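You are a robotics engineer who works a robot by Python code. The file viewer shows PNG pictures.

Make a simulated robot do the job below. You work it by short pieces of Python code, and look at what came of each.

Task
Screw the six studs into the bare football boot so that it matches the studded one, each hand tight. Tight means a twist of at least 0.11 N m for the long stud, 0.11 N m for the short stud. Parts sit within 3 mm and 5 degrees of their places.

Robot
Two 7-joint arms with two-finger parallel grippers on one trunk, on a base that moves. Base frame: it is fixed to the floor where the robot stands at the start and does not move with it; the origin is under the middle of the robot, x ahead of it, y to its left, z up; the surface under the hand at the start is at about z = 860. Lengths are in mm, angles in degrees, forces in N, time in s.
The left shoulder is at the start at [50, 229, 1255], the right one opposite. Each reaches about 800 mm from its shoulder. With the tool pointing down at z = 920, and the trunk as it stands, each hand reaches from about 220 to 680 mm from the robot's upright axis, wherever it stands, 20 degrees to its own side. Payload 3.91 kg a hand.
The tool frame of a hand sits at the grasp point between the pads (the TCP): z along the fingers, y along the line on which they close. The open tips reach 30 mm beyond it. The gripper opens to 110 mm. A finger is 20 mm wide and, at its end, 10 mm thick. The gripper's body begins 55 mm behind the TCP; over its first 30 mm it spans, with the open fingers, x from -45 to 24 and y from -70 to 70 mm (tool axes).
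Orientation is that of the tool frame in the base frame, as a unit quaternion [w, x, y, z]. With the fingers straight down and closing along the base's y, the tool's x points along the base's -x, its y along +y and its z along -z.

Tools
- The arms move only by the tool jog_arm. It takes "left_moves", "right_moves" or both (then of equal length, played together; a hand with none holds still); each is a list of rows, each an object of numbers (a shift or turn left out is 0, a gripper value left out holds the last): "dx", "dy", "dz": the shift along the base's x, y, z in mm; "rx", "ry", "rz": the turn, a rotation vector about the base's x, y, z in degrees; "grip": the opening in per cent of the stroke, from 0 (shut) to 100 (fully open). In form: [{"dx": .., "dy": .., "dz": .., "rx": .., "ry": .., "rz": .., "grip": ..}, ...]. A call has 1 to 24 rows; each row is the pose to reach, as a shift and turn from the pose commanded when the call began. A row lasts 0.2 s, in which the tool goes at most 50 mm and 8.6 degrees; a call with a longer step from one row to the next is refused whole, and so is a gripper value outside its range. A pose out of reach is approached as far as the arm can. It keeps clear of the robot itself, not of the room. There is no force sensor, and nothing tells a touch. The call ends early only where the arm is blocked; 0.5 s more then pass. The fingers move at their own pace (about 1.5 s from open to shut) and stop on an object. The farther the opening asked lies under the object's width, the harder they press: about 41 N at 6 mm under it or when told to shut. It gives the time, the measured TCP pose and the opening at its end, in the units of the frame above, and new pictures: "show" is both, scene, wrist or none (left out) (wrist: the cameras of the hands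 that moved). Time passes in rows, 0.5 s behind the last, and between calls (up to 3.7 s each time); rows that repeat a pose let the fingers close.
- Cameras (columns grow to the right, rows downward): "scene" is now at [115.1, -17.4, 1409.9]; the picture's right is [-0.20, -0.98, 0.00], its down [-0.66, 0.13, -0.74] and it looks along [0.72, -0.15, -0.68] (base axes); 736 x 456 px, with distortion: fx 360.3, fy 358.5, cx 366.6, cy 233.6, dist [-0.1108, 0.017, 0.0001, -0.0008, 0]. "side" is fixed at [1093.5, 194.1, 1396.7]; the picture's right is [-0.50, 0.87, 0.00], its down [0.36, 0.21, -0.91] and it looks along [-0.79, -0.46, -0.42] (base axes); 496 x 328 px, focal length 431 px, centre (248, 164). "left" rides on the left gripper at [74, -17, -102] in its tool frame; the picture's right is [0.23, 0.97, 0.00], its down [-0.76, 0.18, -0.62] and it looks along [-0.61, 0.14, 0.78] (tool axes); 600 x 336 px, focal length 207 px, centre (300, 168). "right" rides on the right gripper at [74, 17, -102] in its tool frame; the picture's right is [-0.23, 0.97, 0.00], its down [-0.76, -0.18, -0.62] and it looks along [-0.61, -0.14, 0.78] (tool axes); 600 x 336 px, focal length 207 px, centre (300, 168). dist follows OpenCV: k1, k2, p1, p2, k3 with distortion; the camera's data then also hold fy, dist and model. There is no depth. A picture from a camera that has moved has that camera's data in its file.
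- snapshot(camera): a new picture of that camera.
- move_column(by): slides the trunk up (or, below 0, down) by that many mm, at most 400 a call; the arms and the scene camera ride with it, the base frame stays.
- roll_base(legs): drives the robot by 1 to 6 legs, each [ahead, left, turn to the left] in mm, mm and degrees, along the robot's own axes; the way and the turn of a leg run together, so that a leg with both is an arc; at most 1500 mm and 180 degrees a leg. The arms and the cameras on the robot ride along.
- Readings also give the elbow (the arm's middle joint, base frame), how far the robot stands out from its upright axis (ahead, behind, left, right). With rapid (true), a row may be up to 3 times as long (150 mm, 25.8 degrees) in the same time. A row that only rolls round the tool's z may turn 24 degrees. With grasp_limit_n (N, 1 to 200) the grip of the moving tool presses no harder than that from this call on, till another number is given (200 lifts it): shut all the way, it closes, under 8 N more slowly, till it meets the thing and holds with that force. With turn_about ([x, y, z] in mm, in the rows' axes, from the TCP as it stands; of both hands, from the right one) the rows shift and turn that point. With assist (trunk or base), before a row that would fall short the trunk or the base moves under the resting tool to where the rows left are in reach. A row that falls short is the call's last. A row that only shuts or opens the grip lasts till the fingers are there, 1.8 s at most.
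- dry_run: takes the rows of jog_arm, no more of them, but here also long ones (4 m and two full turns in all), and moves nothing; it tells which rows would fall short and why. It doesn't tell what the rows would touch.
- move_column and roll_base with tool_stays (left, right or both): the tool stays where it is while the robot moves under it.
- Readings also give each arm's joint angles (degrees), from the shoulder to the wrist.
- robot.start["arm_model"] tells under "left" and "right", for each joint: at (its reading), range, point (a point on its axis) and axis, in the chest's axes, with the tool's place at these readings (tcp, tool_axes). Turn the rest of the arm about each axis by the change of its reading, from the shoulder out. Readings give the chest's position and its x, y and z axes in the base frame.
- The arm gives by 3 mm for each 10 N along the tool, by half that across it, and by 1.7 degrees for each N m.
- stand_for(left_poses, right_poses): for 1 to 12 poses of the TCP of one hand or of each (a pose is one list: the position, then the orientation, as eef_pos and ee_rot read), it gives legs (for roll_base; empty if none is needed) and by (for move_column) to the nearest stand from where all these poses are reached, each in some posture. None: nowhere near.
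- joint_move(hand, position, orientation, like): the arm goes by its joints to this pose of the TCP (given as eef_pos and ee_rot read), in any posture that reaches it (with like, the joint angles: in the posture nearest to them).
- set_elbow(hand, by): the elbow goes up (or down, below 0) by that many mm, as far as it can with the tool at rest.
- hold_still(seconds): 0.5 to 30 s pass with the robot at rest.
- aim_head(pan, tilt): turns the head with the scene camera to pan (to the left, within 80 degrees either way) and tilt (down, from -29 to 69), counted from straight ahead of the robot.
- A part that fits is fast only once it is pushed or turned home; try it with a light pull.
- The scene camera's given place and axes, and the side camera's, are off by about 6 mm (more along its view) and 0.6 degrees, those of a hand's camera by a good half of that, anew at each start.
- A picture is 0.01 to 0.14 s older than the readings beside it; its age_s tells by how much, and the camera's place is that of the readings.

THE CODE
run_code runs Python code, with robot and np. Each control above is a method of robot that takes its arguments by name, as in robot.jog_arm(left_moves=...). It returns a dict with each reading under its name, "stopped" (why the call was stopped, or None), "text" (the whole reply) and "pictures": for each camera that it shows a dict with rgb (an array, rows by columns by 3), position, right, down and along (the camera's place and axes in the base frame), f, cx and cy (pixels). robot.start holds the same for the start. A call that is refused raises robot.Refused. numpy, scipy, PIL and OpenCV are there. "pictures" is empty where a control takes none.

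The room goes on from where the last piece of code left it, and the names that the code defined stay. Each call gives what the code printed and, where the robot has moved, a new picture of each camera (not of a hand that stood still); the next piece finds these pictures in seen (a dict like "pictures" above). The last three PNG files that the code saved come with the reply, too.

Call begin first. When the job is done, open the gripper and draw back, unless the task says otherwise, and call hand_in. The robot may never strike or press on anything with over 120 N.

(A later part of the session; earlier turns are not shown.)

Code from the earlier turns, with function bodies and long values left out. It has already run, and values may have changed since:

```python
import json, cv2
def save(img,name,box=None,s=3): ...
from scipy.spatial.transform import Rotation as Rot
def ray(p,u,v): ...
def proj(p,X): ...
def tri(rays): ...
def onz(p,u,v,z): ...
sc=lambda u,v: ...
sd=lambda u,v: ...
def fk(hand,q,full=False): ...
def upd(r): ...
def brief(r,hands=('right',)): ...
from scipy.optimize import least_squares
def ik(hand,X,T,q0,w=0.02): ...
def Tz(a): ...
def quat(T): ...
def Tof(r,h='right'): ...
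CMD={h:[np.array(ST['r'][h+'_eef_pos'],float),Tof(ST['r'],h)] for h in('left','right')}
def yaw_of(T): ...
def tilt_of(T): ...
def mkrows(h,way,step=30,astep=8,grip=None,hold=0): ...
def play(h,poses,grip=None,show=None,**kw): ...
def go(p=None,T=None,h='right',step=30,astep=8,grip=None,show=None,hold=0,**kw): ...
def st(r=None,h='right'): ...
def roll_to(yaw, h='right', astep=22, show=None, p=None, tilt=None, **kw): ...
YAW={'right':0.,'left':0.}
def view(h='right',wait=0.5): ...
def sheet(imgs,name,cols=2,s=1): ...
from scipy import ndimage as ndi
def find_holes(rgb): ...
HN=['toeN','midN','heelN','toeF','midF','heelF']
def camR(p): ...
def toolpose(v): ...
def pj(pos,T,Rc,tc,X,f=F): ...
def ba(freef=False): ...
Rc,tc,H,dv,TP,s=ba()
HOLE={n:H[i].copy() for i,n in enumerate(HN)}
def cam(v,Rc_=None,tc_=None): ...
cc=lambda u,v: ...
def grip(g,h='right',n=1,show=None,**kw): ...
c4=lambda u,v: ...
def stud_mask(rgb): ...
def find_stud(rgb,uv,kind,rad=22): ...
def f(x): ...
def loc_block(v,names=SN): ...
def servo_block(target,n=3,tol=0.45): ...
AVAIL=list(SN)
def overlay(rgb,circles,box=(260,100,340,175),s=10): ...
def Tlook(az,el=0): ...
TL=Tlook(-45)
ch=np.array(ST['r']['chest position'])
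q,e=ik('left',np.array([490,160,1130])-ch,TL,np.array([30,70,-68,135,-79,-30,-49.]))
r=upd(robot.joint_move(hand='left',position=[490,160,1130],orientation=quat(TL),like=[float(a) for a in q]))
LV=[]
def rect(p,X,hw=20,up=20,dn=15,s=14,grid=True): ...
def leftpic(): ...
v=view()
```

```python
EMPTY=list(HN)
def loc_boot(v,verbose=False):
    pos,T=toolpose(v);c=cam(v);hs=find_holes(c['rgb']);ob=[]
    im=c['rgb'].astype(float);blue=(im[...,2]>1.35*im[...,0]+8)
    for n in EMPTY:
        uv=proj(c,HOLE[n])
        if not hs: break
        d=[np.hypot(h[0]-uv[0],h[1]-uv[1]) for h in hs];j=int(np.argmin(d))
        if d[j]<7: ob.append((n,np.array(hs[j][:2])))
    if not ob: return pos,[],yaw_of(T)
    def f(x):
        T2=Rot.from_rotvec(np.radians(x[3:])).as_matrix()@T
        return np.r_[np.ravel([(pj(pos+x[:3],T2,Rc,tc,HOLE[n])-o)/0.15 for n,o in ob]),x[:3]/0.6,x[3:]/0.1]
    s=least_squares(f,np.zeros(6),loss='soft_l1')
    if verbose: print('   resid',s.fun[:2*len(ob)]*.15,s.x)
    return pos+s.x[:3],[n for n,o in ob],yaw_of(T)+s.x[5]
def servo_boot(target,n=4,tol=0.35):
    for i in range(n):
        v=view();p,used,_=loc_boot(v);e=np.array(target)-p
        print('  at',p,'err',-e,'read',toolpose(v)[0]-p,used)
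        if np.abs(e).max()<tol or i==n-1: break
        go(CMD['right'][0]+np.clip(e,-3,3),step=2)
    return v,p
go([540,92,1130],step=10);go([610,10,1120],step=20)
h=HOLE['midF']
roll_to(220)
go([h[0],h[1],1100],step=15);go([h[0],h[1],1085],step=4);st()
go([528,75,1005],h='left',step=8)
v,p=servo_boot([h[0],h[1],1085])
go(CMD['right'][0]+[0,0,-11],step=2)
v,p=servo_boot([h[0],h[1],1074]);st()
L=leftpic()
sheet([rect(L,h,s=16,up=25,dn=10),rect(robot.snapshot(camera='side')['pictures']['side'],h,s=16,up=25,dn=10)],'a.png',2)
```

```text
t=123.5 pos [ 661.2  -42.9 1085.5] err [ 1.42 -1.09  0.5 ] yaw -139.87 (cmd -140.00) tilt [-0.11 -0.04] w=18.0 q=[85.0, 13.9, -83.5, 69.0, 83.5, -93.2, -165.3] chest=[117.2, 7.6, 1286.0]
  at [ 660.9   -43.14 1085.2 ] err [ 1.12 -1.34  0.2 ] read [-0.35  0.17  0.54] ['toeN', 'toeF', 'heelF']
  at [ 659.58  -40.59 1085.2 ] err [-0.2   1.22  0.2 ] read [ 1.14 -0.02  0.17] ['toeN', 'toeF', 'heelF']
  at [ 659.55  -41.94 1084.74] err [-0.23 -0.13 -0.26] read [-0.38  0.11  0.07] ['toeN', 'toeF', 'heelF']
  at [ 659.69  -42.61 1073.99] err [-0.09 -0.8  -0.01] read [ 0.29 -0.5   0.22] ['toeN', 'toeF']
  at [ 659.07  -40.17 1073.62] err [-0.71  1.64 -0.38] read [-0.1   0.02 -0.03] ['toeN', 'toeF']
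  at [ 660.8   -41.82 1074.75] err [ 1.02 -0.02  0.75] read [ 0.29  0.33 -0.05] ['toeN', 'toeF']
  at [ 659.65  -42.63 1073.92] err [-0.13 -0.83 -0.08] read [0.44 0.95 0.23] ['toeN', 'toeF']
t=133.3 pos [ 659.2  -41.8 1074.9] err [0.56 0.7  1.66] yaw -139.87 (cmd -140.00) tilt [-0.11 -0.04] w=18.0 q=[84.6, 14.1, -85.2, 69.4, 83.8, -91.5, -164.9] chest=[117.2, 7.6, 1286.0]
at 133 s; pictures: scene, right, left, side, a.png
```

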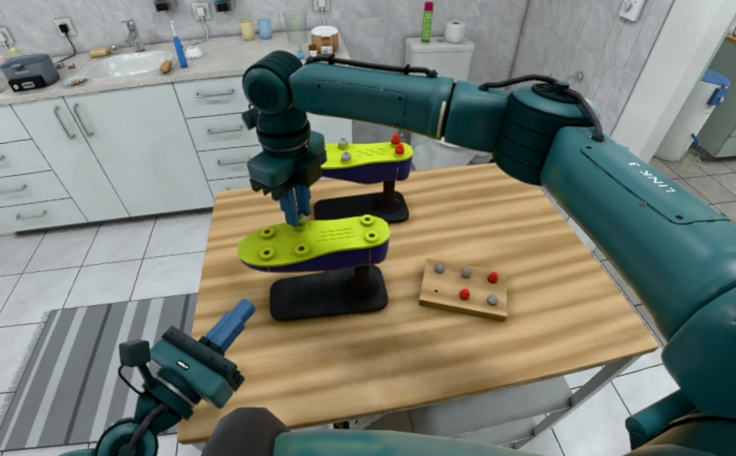

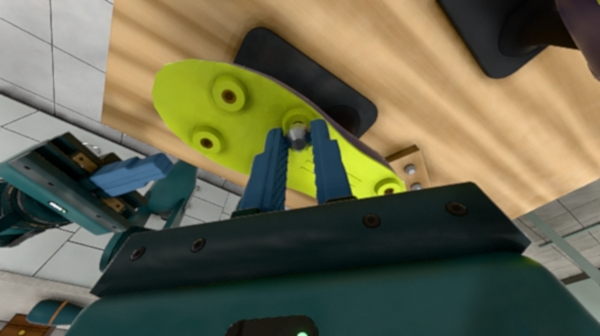

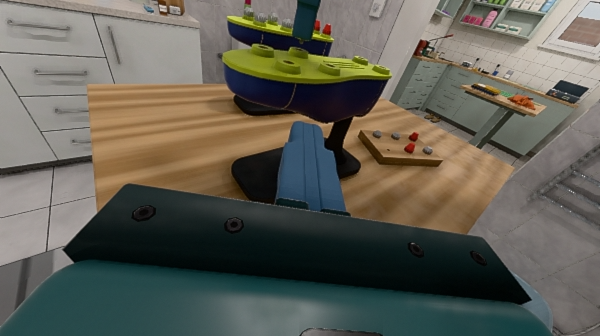

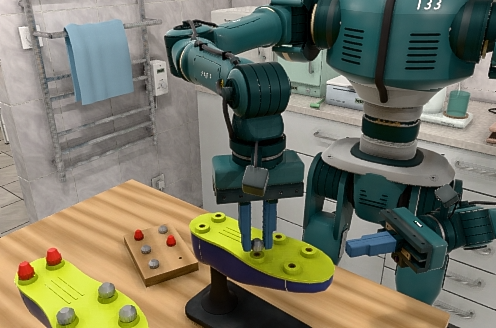

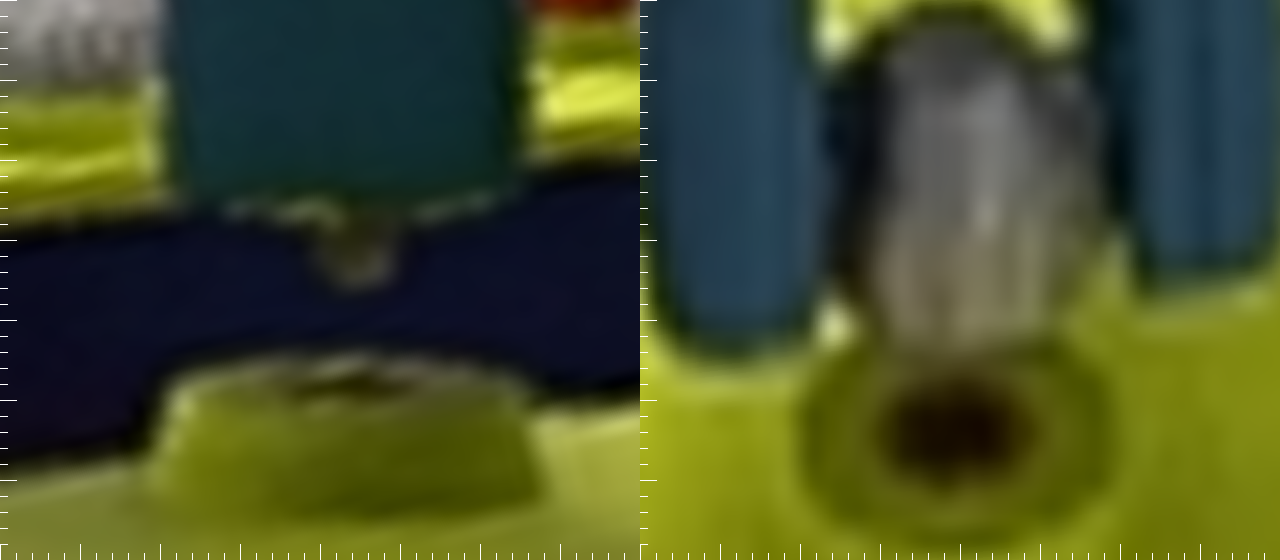

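```python
ims=[]
def look(h,tag=''):
    v=view();p,used,yw=loc_boot(v);L=leftpic()
    print(tag,'cmd',CMD['right'][0]-[h[0],h[1],0],'vis',p-[h[0],h[1],0],'read',toolpose(v)[0]-[h[0],h[1],0],'yaw',round(yw,2),'cmd',round(yaw_of(CMD['right'][1]),2),'w',v['w'],used)
    ims.append(rect(L,h,s=12,up=22,dn=8));return v,p
go(CMD['right'][0]+[0,0.3,-3],step=1);v,p=look(h)
e=h[:2]-p[:2]
go(CMD['right'][0]+[0.5*e[0],0.5*e[1],-2],step=1);v,p=look(h)
sheet(ims,'a.png',2)
```

```text
cmd [  -1.14   -0.4  1070.24] vis [  -1.24   -0.44 1070.56] read [  -0.69   -0.14 1070.55] yaw -139.86 cmd -140.0 w 18.0 ['toeN', 'toeF']
 cmd [  -0.52   -0.18 1068.24] vis [  -0.23   -0.75 1068.66] read [   0.7    -0.72 1068.73] yaw -139.85 cmd -140.0 w 18.0 ['toeN', 'toeF']
at 136 s; pictures: scene, right, side, a.png
```

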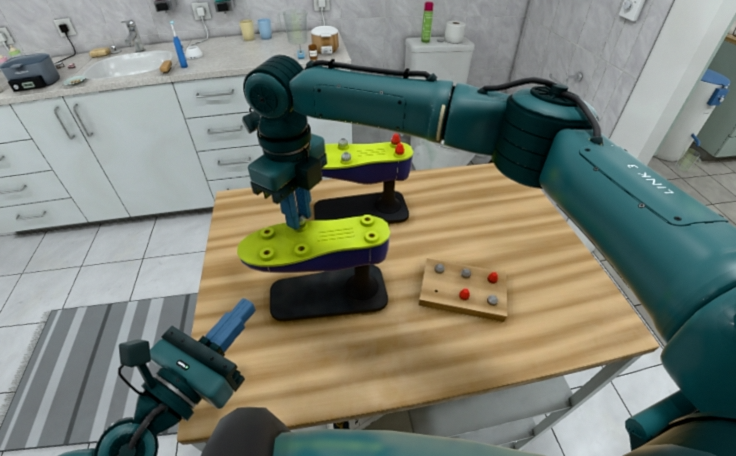

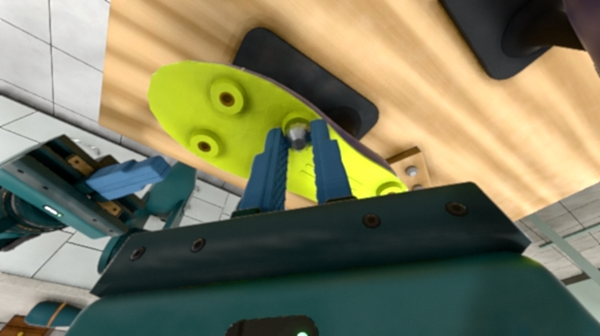

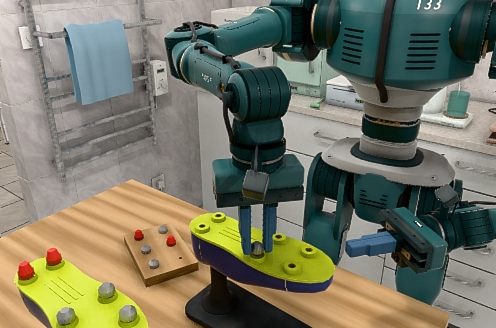

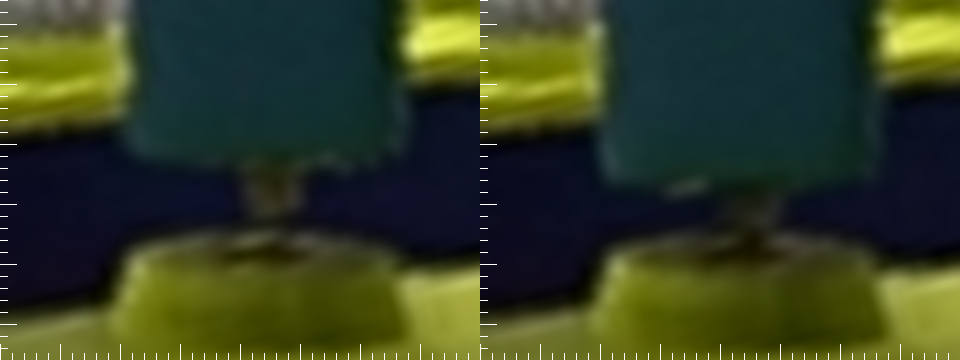

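```python
ims=[]
for i in range(3):
    go(CMD['right'][0]+[0.1,0.1,-1.3],step=1);v,p=look(h)
sheet(ims,'a.png',3)
```

```text
cmd [  -0.42   -0.08 1066.94] vis [  -0.13   -0.29 1065.98] read [   1.2     0.44 1066.  ] yaw -139.86 cmd -140.0 w 18.1 ['toeN', 'toeF']
 cmd [  -0.32    0.02 1065.64] vis [  -0.15   -0.29 1065.96] read [   1.13    0.4  1066.03] yaw -139.87 cmd -140.0 w 18.0 ['toeN', 'toeF']
 cmd [  -0.22    0.12 1064.34] vis [  -0.21   -0.3  1065.94] read [   1.14    0.43 1065.98] yaw -139.86 cmd -140.0 w 18.0 ['toeN', 'toeF']
at 139 s; pictures: scene, left, side, a.png
```

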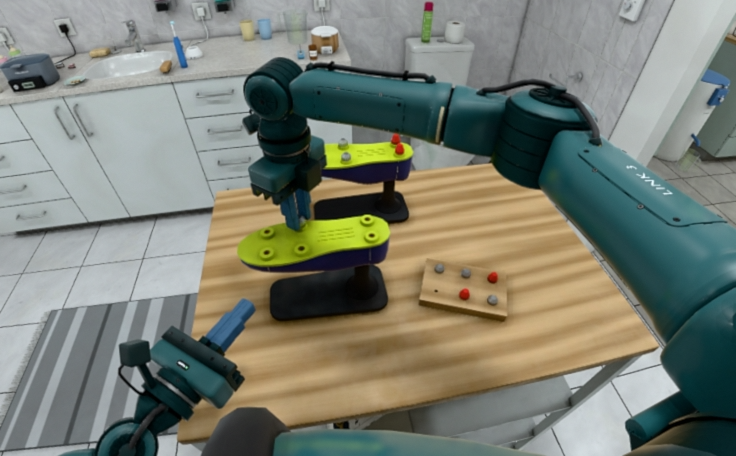

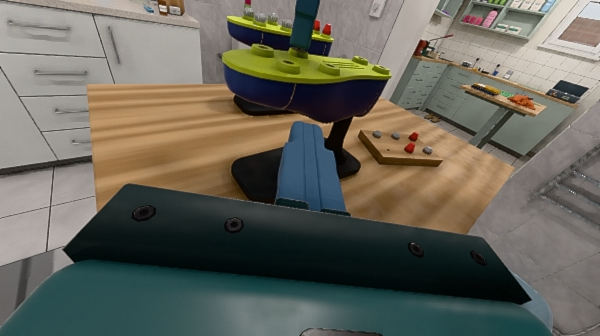

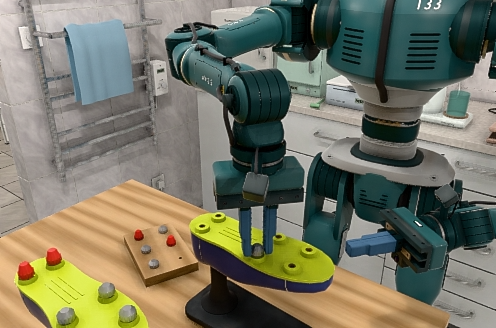

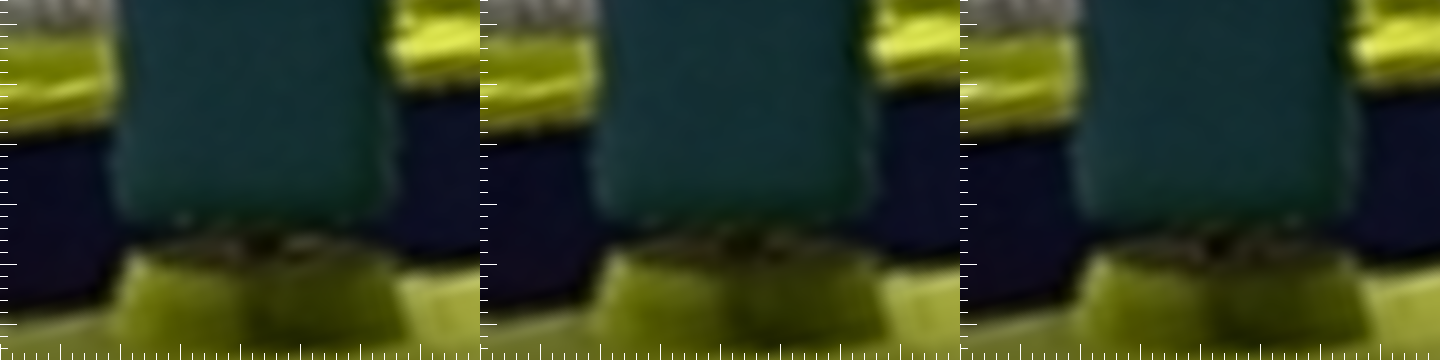

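```python
ims=[]
for y in (135,45,-45,-105):
    dz=-(YAW['right']-y)/360*0.8
    roll_to(y,astep=12,p=CMD['right'][0]+[0,0,dz]);v,p=look(h,str(y))
st()
sheet(ims,'a.png',2)
```

```text
135 cmd [  -0.22    0.12 1064.15] vis [   0.12    0.42 1066.43] read [   0.55    1.01 1065.93] yaw 134.94 cmd 135.0 w 18.0 ['heelN']
45 cmd [  -0.22    0.12 1063.95] vis [   0.28    0.47 1065.41] read [   0.43    0.49 1065.37] yaw 44.93 cmd 45.0 w 18.0 ['toeN', 'midN', 'toeF']
-45 cmd [  -0.22    0.12 1063.75] vis [   0.28   -0.24 1065.47] read [  -1.01   -0.85 1065.49] yaw -45.27 cmd -45.0 w 18.0 ['midN', 'heelN', 'toeF', 'heelF']
-105 cmd [  -0.22    0.12 1063.62] vis [   0.04   -0.41 1065.33] read [  -0.08   -0.16 1065.6 ] yaw -105.1 cmd -105.0 w 18.0 ['toeN', 'midN', 'toeF']
t=149.6 pos [ 659.2  -42.5 1065.9] err [-0.36 -0.82  2.28] yaw -105.11 (cmd -105.00) tilt [-0.09 -0.07] w=18.0 q=[74.4, 11.7, -69.0, 68.7, 69.1, -100.4, 157.6] chest=[116.0, 6.8, 1285.0]
at 150 s; pictures: scene, right, left, side, a.png
```

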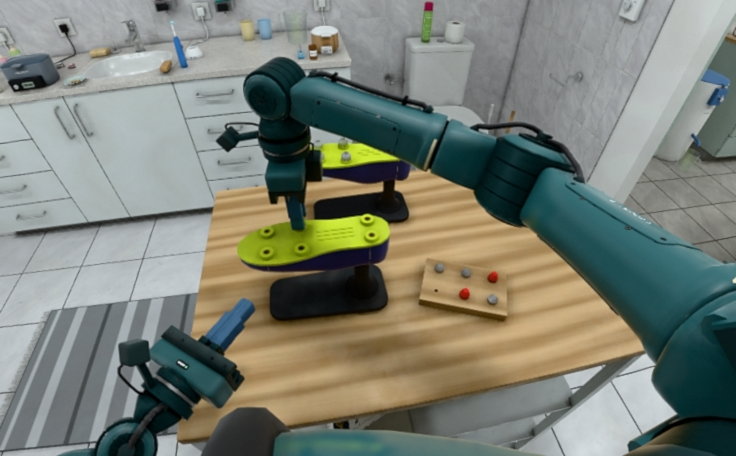

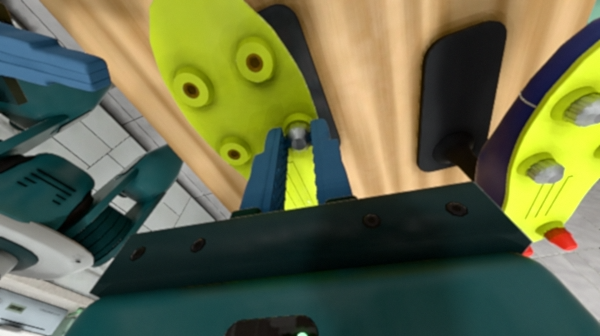

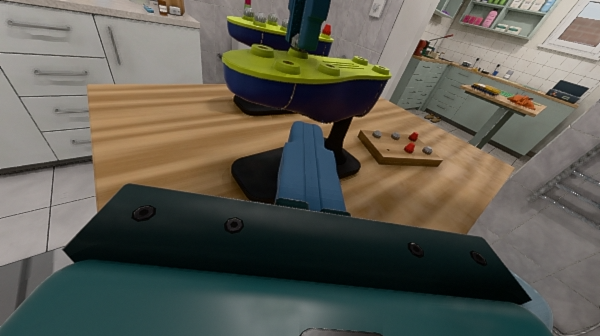

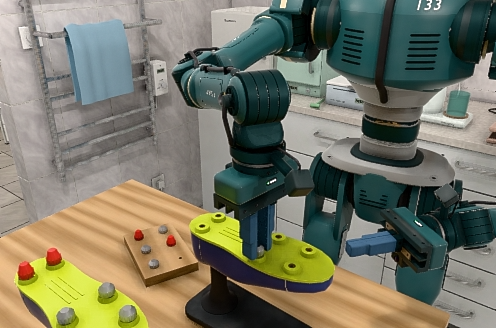

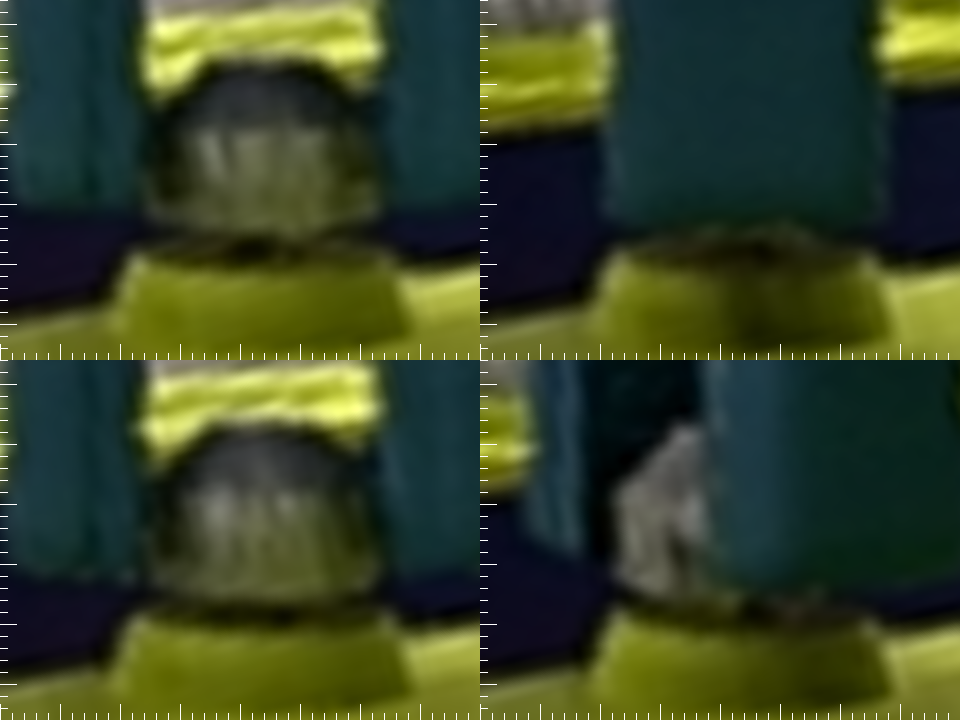

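```python
ims=[]
c0=CMD['right'][0].copy()
go([c0[0],c0[1],1067.5],step=2);v,p=look(h,'pull')
go([c0[0],c0[1],1065.3],step=2);v,p=look(h,'neutral')
```

```text
pull cmd [  -0.22    0.12 1067.5 ] vis [   0.09   -0.37 1065.2 ] read [  -0.2    -0.31 1065.7 ] yaw -104.96 cmd -105.0 w 18.0 ['toeN', 'midN', 'toeF']
neutral cmd [  -0.22    0.12 1065.3 ] vis [   0.07   -0.35 1065.26] read [  -0.14   -0.34 1065.68] yaw -104.93 cmd -105.0 w 18.0 ['toeN', 'midN', 'toeF']
at 152 s; pictures: scene, left, side
```

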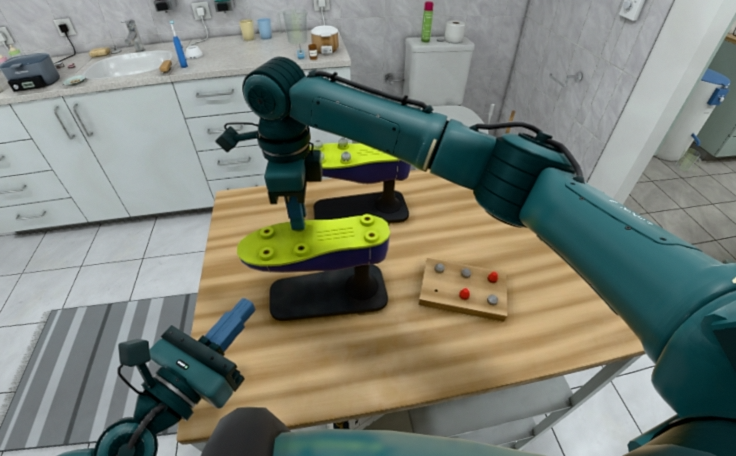

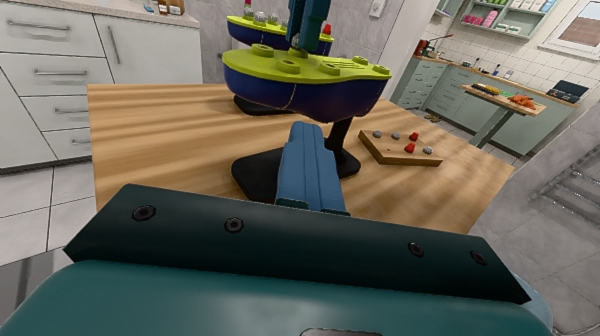

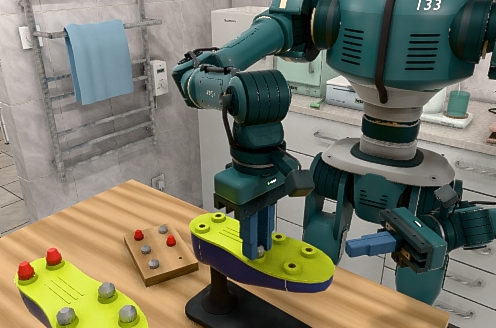

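```python
def sidepic(h,s=12): return rect(leftpic(),h,s=s,up=22,dn=8,hw=15)
def stroke(h,zg,y0=220,y1=-105,force=14,openg=28,astep=16,measure=True):
    grip(openg)
    if measure:
        v=view();p,_,yo=loc_boot(v);print('  open: yaw',round(yo,2),'read',round(yaw_of(v['T']),2),'q7',v['r']['right_joint angles'][6],'p',p-[h[0],h[1],0])
    tgt=np.array([h[0]-0.3,h[1],zg])
    go(tgt,step=2)
    if YAW['right']<135:
        roll_to(135,astep=22);ims.append(sidepic(h))
    roll_to(y0,astep=22)
    grip(0,grasp_limit_n=force)
    v=view();p0,u0,yw0=loc_boot(v)
    roll_to(y1,astep=astep,p=tgt+[0,0,-0.8*(y0-y1)/360-0.3])
    v=view();p1,u1,yw1=loc_boot(v)
    print('stroke',p0-[h[0],h[1],0],'->',p1-[h[0],h[1],0],'dz %.2f'%(p1[2]-p0[2]),'yaw',round(yw1,2),'read',round(yaw_of(v['T']),2),'q7',v['r']['right_joint angles'][6],'w',v['w'],len(u0),len(u1))
    return v
ims=[]
for i in range(2): v=stroke(h,1064.6)
st()
sheet(ims,'a.png',2)
```

```text
open: yaw -104.84 read -104.86 q7 157.5 p [   0.7     0.41 1066.08]
stroke [  -0.55   -0.37 1065.02] -> [  -0.18   -0.59 1064.56] dz -0.46 yaw -105.17 read -105.21 q7 157.9 w 18.3 2 3
  open: yaw -105.13 read -105.21 q7 158.0 p [  -0.04   -0.56 1063.63]
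stroke [  -0.44   -0.34 1065.08] -> [   0.15   -0.34 1064.37] dz -0.71 yaw -105.37 read -105.37 q7 157.9 w 18.2 2 3
t=179.8 pos [ 660.   -41.6 1065.6] err [0.52 0.21 2.02] yaw -105.37 (cmd -105.00) tilt [-0.23  0.11] w=18.2 q=[74.6, 11.9, -69.4, 68.8, 69.7, -100.2, 157.9] chest=[116.7, 6.8, 1282.7]
at 180 s; pictures: scene, left, side, a.png
```

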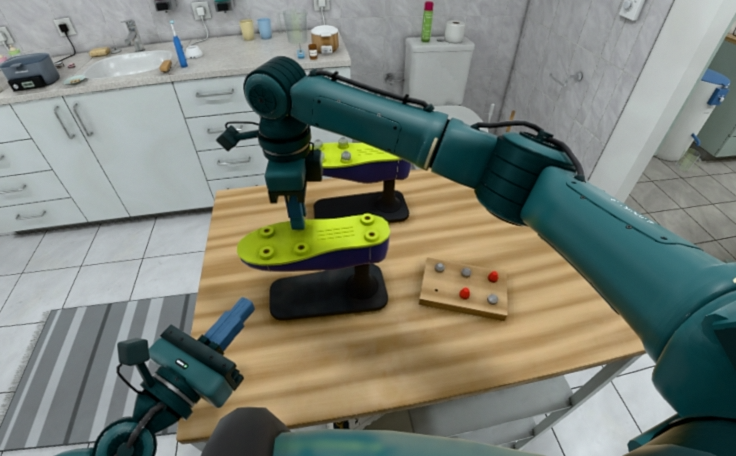

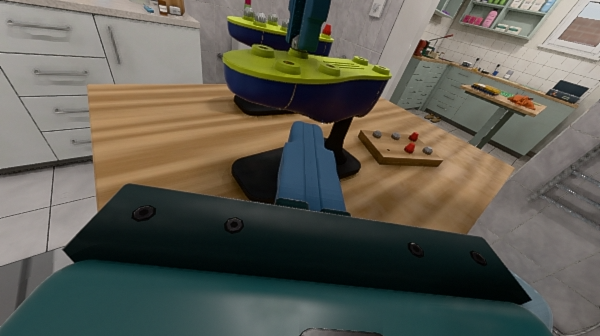

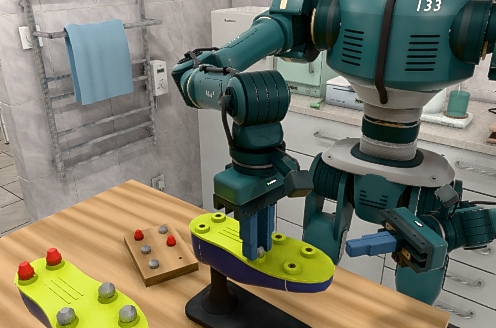

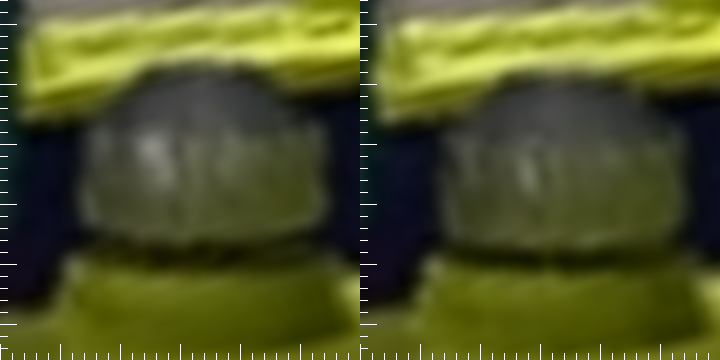

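```python
for i in range(2): v=stroke(h,1064.4)
st()
sheet(ims,'a.png',4)
```

```text
open: yaw -104.82 read -104.86 q7 157.3 p [   1.24   -0.56 1064.47]
stroke [  -0.24   -0.27 1065.45] -> [   0.02   -0.39 1064.43] dz -1.02 yaw -105.05 read -105.02 q7 157.7 w 18.3 2 3
  open: yaw -104.95 read -104.95 q7 157.7 p [   0.16   -0.35 1064.45]
stroke [   0.16   -0.01 1064.71] -> [   0.01   -0.63 1064.67] dz -0.04 yaw -104.98 read -104.95 q7 157.7 w 18.5 2 3
t=207.6 pos [ 661.4  -41.9 1065.5] err [ 1.92 -0.09  2.12] yaw -104.95 (cmd -105.00) tilt [-0.07  0.09] w=18.5 q=[74.6, 12.1, -69.9, 69.1, 69.9, -99.7, 157.7] chest=[116.3, 8.0, 1284.6]
at 208 s; pictures: scene, left, side, a.png
```

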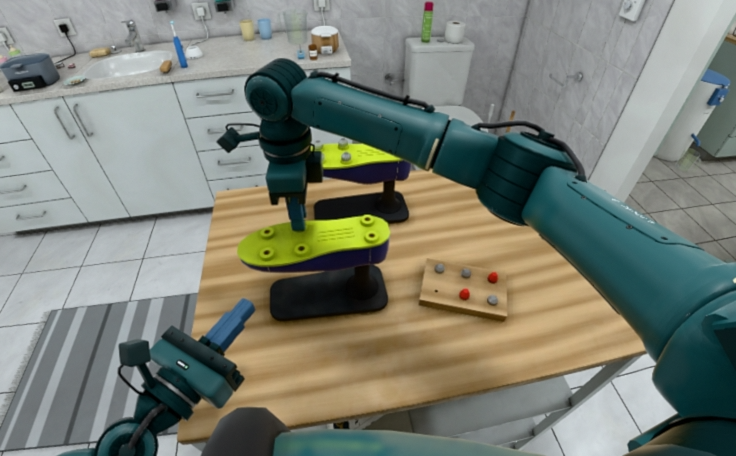

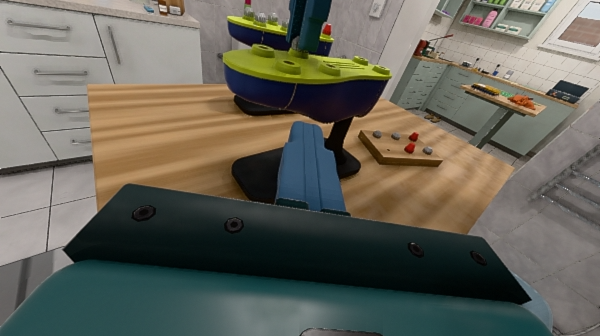

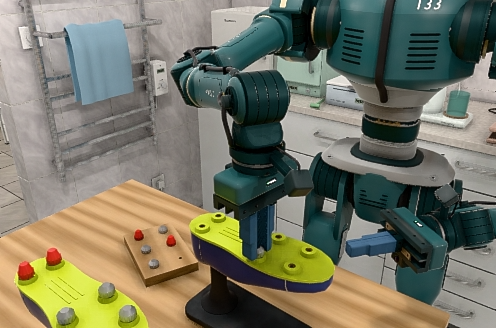

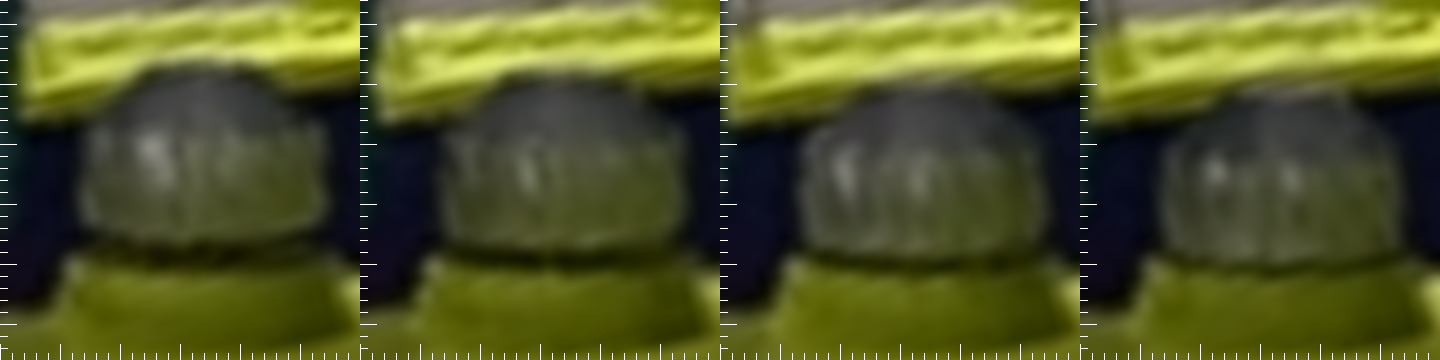

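```python
def studcrop(v,s=10): return cv2.resize(np.ascontiguousarray(v['p']['rgb'][112:164,272:324]),None,fx=s,fy=s,interpolation=cv2.INTER_CUBIC)
grip(28);v=view();print('open yaw',loc_boot(v)[2])
roll_to(135,astep=22);ims.append(sidepic(h))
roll_to(0,astep=22)
va=view();print('free',loc_boot(va),yaw_of(va['T']))
grip(0,grasp_limit_n=14);v=view();print('closed',loc_boot(v),yaw_of(v['T']))
for y in (-1,-2,-4,-15):
    r=roll_to(y,astep=4);v=view();print(y,'lag right after %.2f'%(yaw_of(Tof(r))-y),'later %.2f'%(yaw_of(v['T'])-y),'vis %.2f'%(loc_boot(v)[2]-y))
grip(28);v=view();print('open lag %.2f'%(loc_boot(v)[2]+15))
roll_to(0,astep=4);vb=view();print('free',loc_boot(vb))
sheet([studcrop(va),studcrop(vb)],'a.png',2);sheet(ims[-3:],'b.png',3)
```

```text
open yaw -104.8977772910689
free (array([ 660.28,  -41.78, 1064.3 ]), ['toeN', 'midN', 'heelN', 'toeF', 'heelF'], np.float64(0.011574944948015274)) 0.11459152082900122
closed (array([ 660.32,  -41.67, 1064.36]), ['toeN', 'midN', 'heelN', 'toeF', 'heelF'], np.float64(-0.04545398818930382)) 0.11459152082900122
-1 lag right after 0.08 later 0.08 vis 0.08
-2 lag right after 0.28 later 0.17 vis 0.24
-4 lag right after 0.45 later 0.33 vis 0.32
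-15 lag right after 0.18 later 0.18 vis 0.16
open lag 0.16
free (array([ 661.04,  -41.16, 1064.42]), ['toeN', 'midN', 'heelN', 'toeF', 'heelF'], np.float64(-0.3309677161996575))
at 223 s; pictures: scene, right, left, side, a.png, b.png
```

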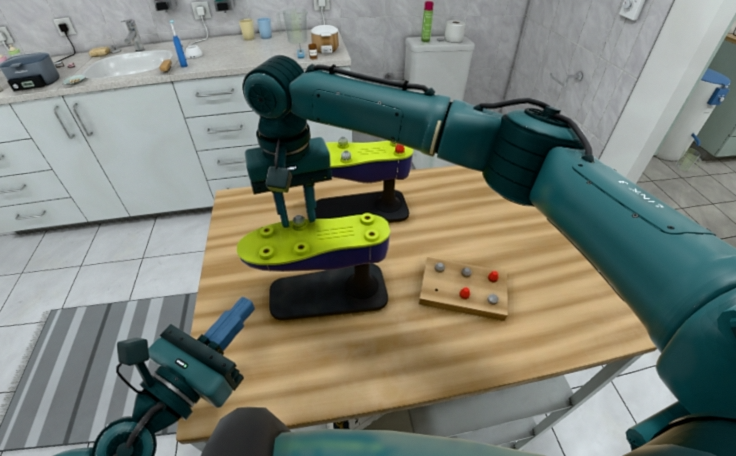

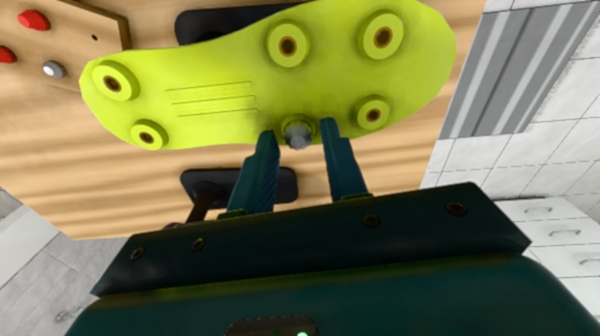

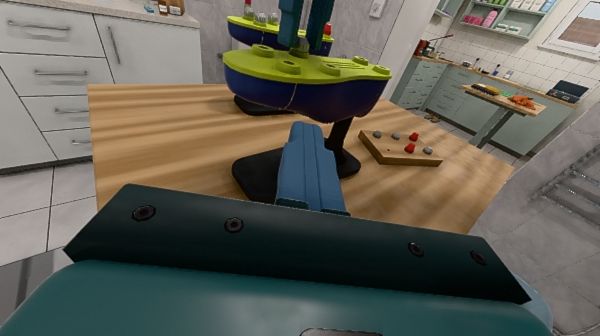

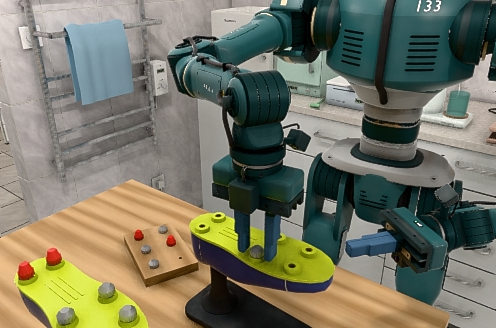

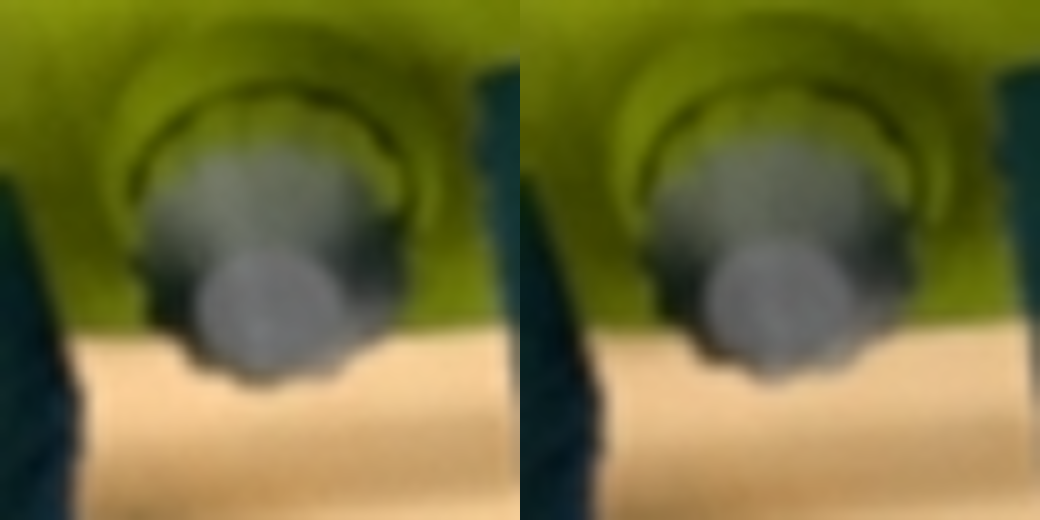

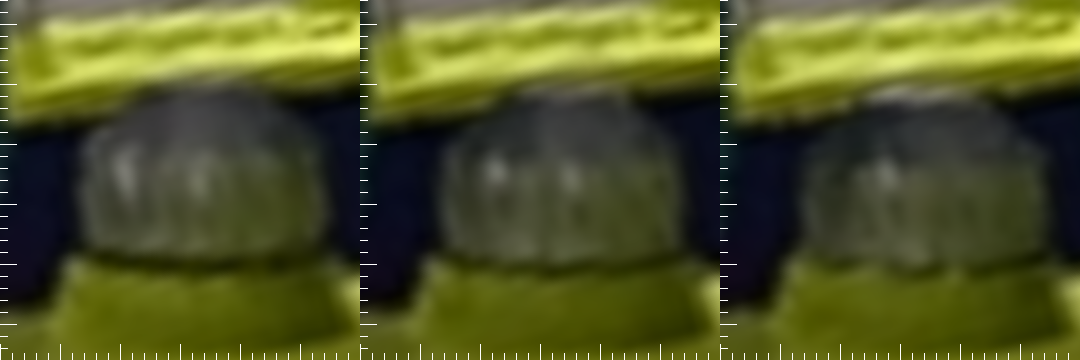

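```python
roll_to(15,astep=8);roll_to(0,astep=4);va=view();print('free lag %.2f'%(loc_boot(va)[2]))
grip(0,grasp_limit_n=28);v=view();print('closed %.2f'%loc_boot(v)[2],v['w'])
for y in (-2,-4,-7,-10,-15):
    r=roll_to(y,astep=3);v=view();print(y,'lag right after %.2f'%(yaw_of(Tof(r))-y),'later %.2f'%(yaw_of(v['T'])-y),'vis %.2f'%(loc_boot(v)[2]-y),v['w'])
grip(28);v=view();print('open lag %.2f'%(loc_boot(v)[2]+15))
roll_to(15,astep=8);roll_to(0,astep=4);vb=view();print('free',loc_boot(vb))
sheet([studcrop(va),studcrop(vb)],'a.png',2)
```

```text
free lag -0.07
closed -0.12 17.7
-2 lag right after 0.40 later 0.17 vis 0.17 17.7
-4 lag right after 0.45 later 0.33 vis 0.30 17.7
-7 lag right after 0.35 later 0.35 vis 0.23 17.7
-10 lag right after 0.36 later 0.36 vis 0.37 17.9
-15 lag right after 0.30 later 0.30 vis 0.17 17.9
open lag 0.17
free (array([ 660.15,  -41.81, 1063.54]), ['toeN', 'midN', 'heelN', 'toeF', 'heelF'], np.float64(-0.13365009801900626))
at 237 s; pictures: scene, side, a.png
```

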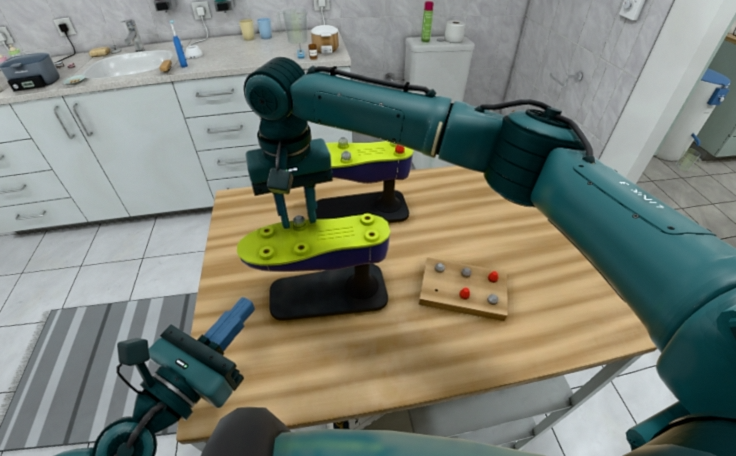

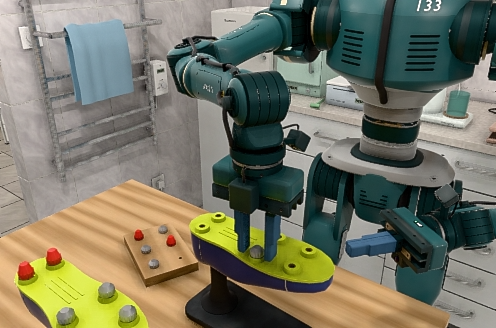

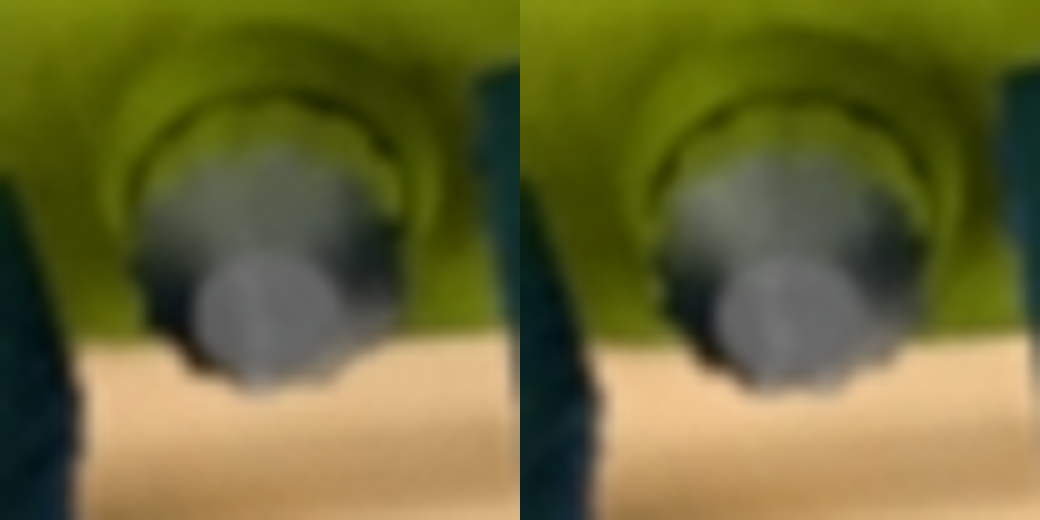

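```python
def fullpose(v):
    pos,T=toolpose(v);p,used,yw=loc_boot(v)
    return p,Rot.from_euler('z',yw-yaw_of(T),degrees=True).as_matrix()@T
def polar(v,h,dz,r0=7,r1=13,n=360):
    pos,T=fullpose(v)
    a,rr=np.meshgrid(np.radians(np.arange(n)*360/n),np.linspace(r0,r1,49))
    X=np.c_[h[0]+(rr*np.cos(a)).ravel(),h[1]+(rr*np.sin(a)).ravel(),np.full(a.size,h[2]+dz)]
    uv=pj(pos,T,Rc,tc,X)-.5
    return cv2.remap(v['p']['rgb'],uv[:,0].reshape(a.shape).astype(np.float32),uv[:,1].reshape(a.shape).astype(np.float32),cv2.INTER_CUBIC)
def polshow(v,h):
    return np.vstack([np.roll(polar(v,h,9),180,1),polar(v,h,0.3)])
sheet([polshow(x,h) for x in (va,vb)],'a.png',1,4)
```

```text
at 237 s; pictures: a.png
```

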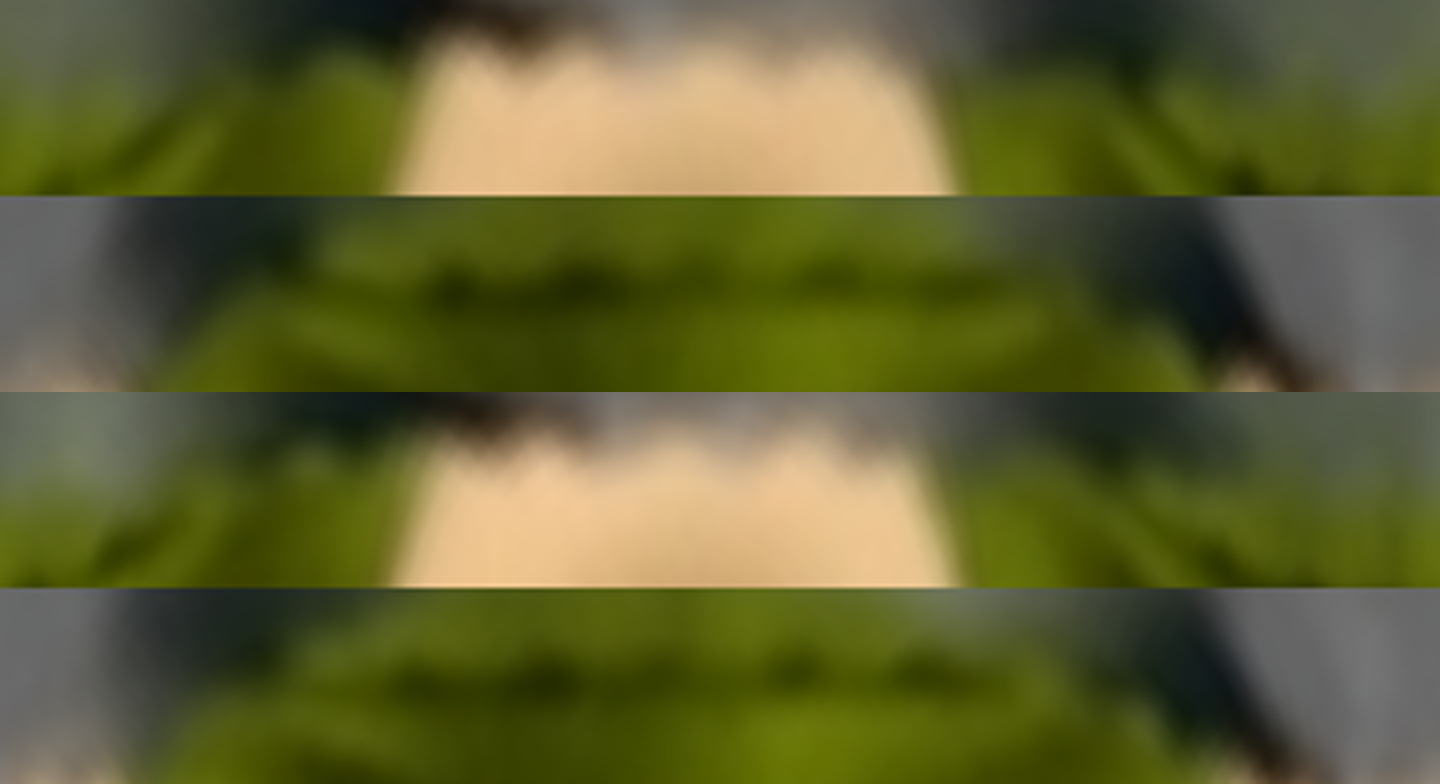

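```python
def ribs(v,h,top=9):
    pos,T=fullpose(v);cpos=pos+T@tc;az=np.degrees(np.arctan2(cpos[1]-h[1],cpos[0]-h[0]))
    out=[]
    for dz,ctr,r0,r1,hw in ((top,az+180,8.2,9.8,75),(0.3,az,8.3,9.7,80)):
        im=polar(v,h,dz,r0,r1).astype(float).mean(0);g=np.log(im[:,1]+5)
        g=g-ndi.uniform_filter1d(g,30,mode='wrap');g=np.clip(g,-.12,.12)
        a=np.arange(360);d=(a-ctr+180)%360-180;w=np.where(abs(d)<hw,np.cos(np.pi/2*d/hw)**2,0)
        z=(w*g*np.exp(12j*np.radians(a))).sum()/w.sum()
        out+=[np.degrees(np.angle(z))/12%30,abs(z)*100]
    return np.array(out)
print(ribs(va,h),ribs(vb,h))
def twist_test(h,force,amt=12,top=9,openg=28):
    y=YAW['right']
    va=view();a=ribs(va,h,top)
    grip(0,grasp_limit_n=force)
    r=roll_to(y-amt,astep=3);v=view();lag=(loc_boot(v)[2]-(y-amt)+180)%360-180;w=v['w']
    grip(openg);roll_to(y,astep=6);vb=view();b=ribs(vb,h,top)
    d=(a-b)[[0,2]];d=(d+10)%30-10
    print(f'F={force} hand {amt} stud turned',d,'amp',b[[1,3]],'lag %.2f'%lag,'w',w)
    return d,vb
for i in range(4): twist_test(h,28)
```

```text
[25.68  2.52 10.51  3.65] [16.95  2.3   2.07  3.58]
F=28 hand 12 stud turned [-0.05 -0.24] amp [3.32 3.24] lag 0.17 w 18.0
F=28 hand 12 stud turned [-0.57  0.03] amp [3.05 3.01] lag 0.31 w 18.3
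F=28 hand 12 stud turned [-0.52 -0.  ] amp [2.32 3.16] lag 0.08 w 17.8
F=28 hand 12 stud turned [ 0.05 -0.42] amp [2.85 3.69] lag 0.09 w 17.6
at 258 s; pictures: scene, side
```

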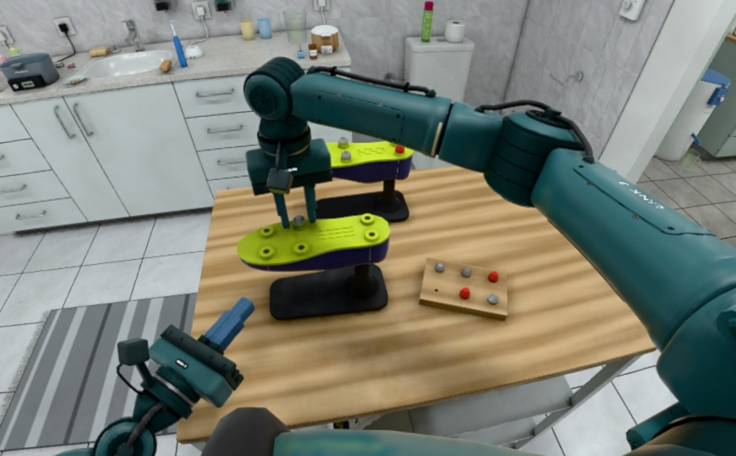

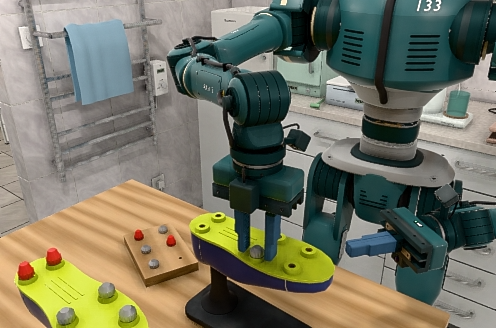

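```python
go([h[0]-.3,h[1],1066],step=2)
grip(0,grasp_limit_n=10);v=view();p0=loc_boot(v)[0];c0=CMD['right'][0].copy();print(p0,c0,v['w'])
for d in np.arange(1.5,10,1.0):
    go(c0+[0,0,-d],step=1);v=view();p=loc_boot(v)[0];print(d,(p-p0),'deflection %.2f'%(p[2]-CMD['right'][0][2]))
    if p0[2]-p[2]>1.6: break
go([c0[0],c0[1],p[2]+0.5],step=2);grip(28);st()
```

```text
[ 660.21  -41.64 1066.24] [ 659.48  -41.81 1066.  ] 18.5
1.5 [-0.02 -0.01  0.02] deflection 1.76
2.5 [-0.02 -0.01 -0.01] deflection 2.73
3.5 [-0.08 -0.05 -0.09] deflection 3.65
4.5 [-0.13 -0.06 -0.46] deflection 4.29
5.5 [-0.25 -0.04 -1.66] deflection 4.08
t=266.6 pos [ 660.9  -42.3 1065.1] err [ 1.42 -0.49  0.02] yaw -0.23 (cmd 0.00) tilt [-0.23  0.  ] w=29.9 q=[79.4, 13.2, -77.3, 68.6, 76.7, -95.8, 54.0] chest=[115.7, 7.5, 1282.7]
at 267 s; pictures: scene, side
```

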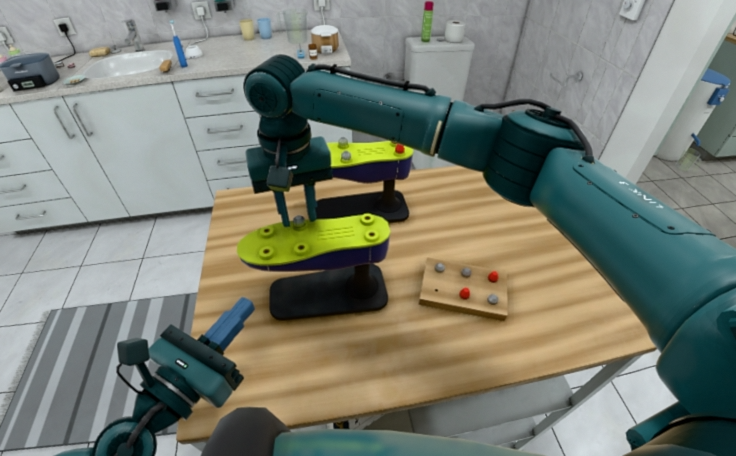

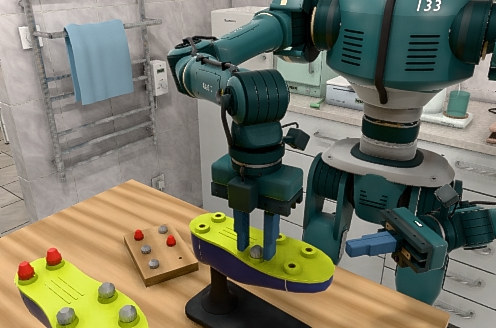

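```python
go([h[0]-.3,h[1],1085],step=4);go([h[0],h[1],1115],step=10)
EMPTY.remove('midF');AVAIL.remove('g1')
def yel(rgb):
    im=rgb.astype(np.float32);return im[...,1]-0.55*im[...,0]-0.45*im[...,2]
from skimage import measure as _m
```

```text
Traceback (most recent call last):
  File "code39", line 6, in <module>
    from skimage import measure as _m
ModuleNotFoundError: No module named 'skimage'
at 269 s; pictures: scene, right, left, side
```

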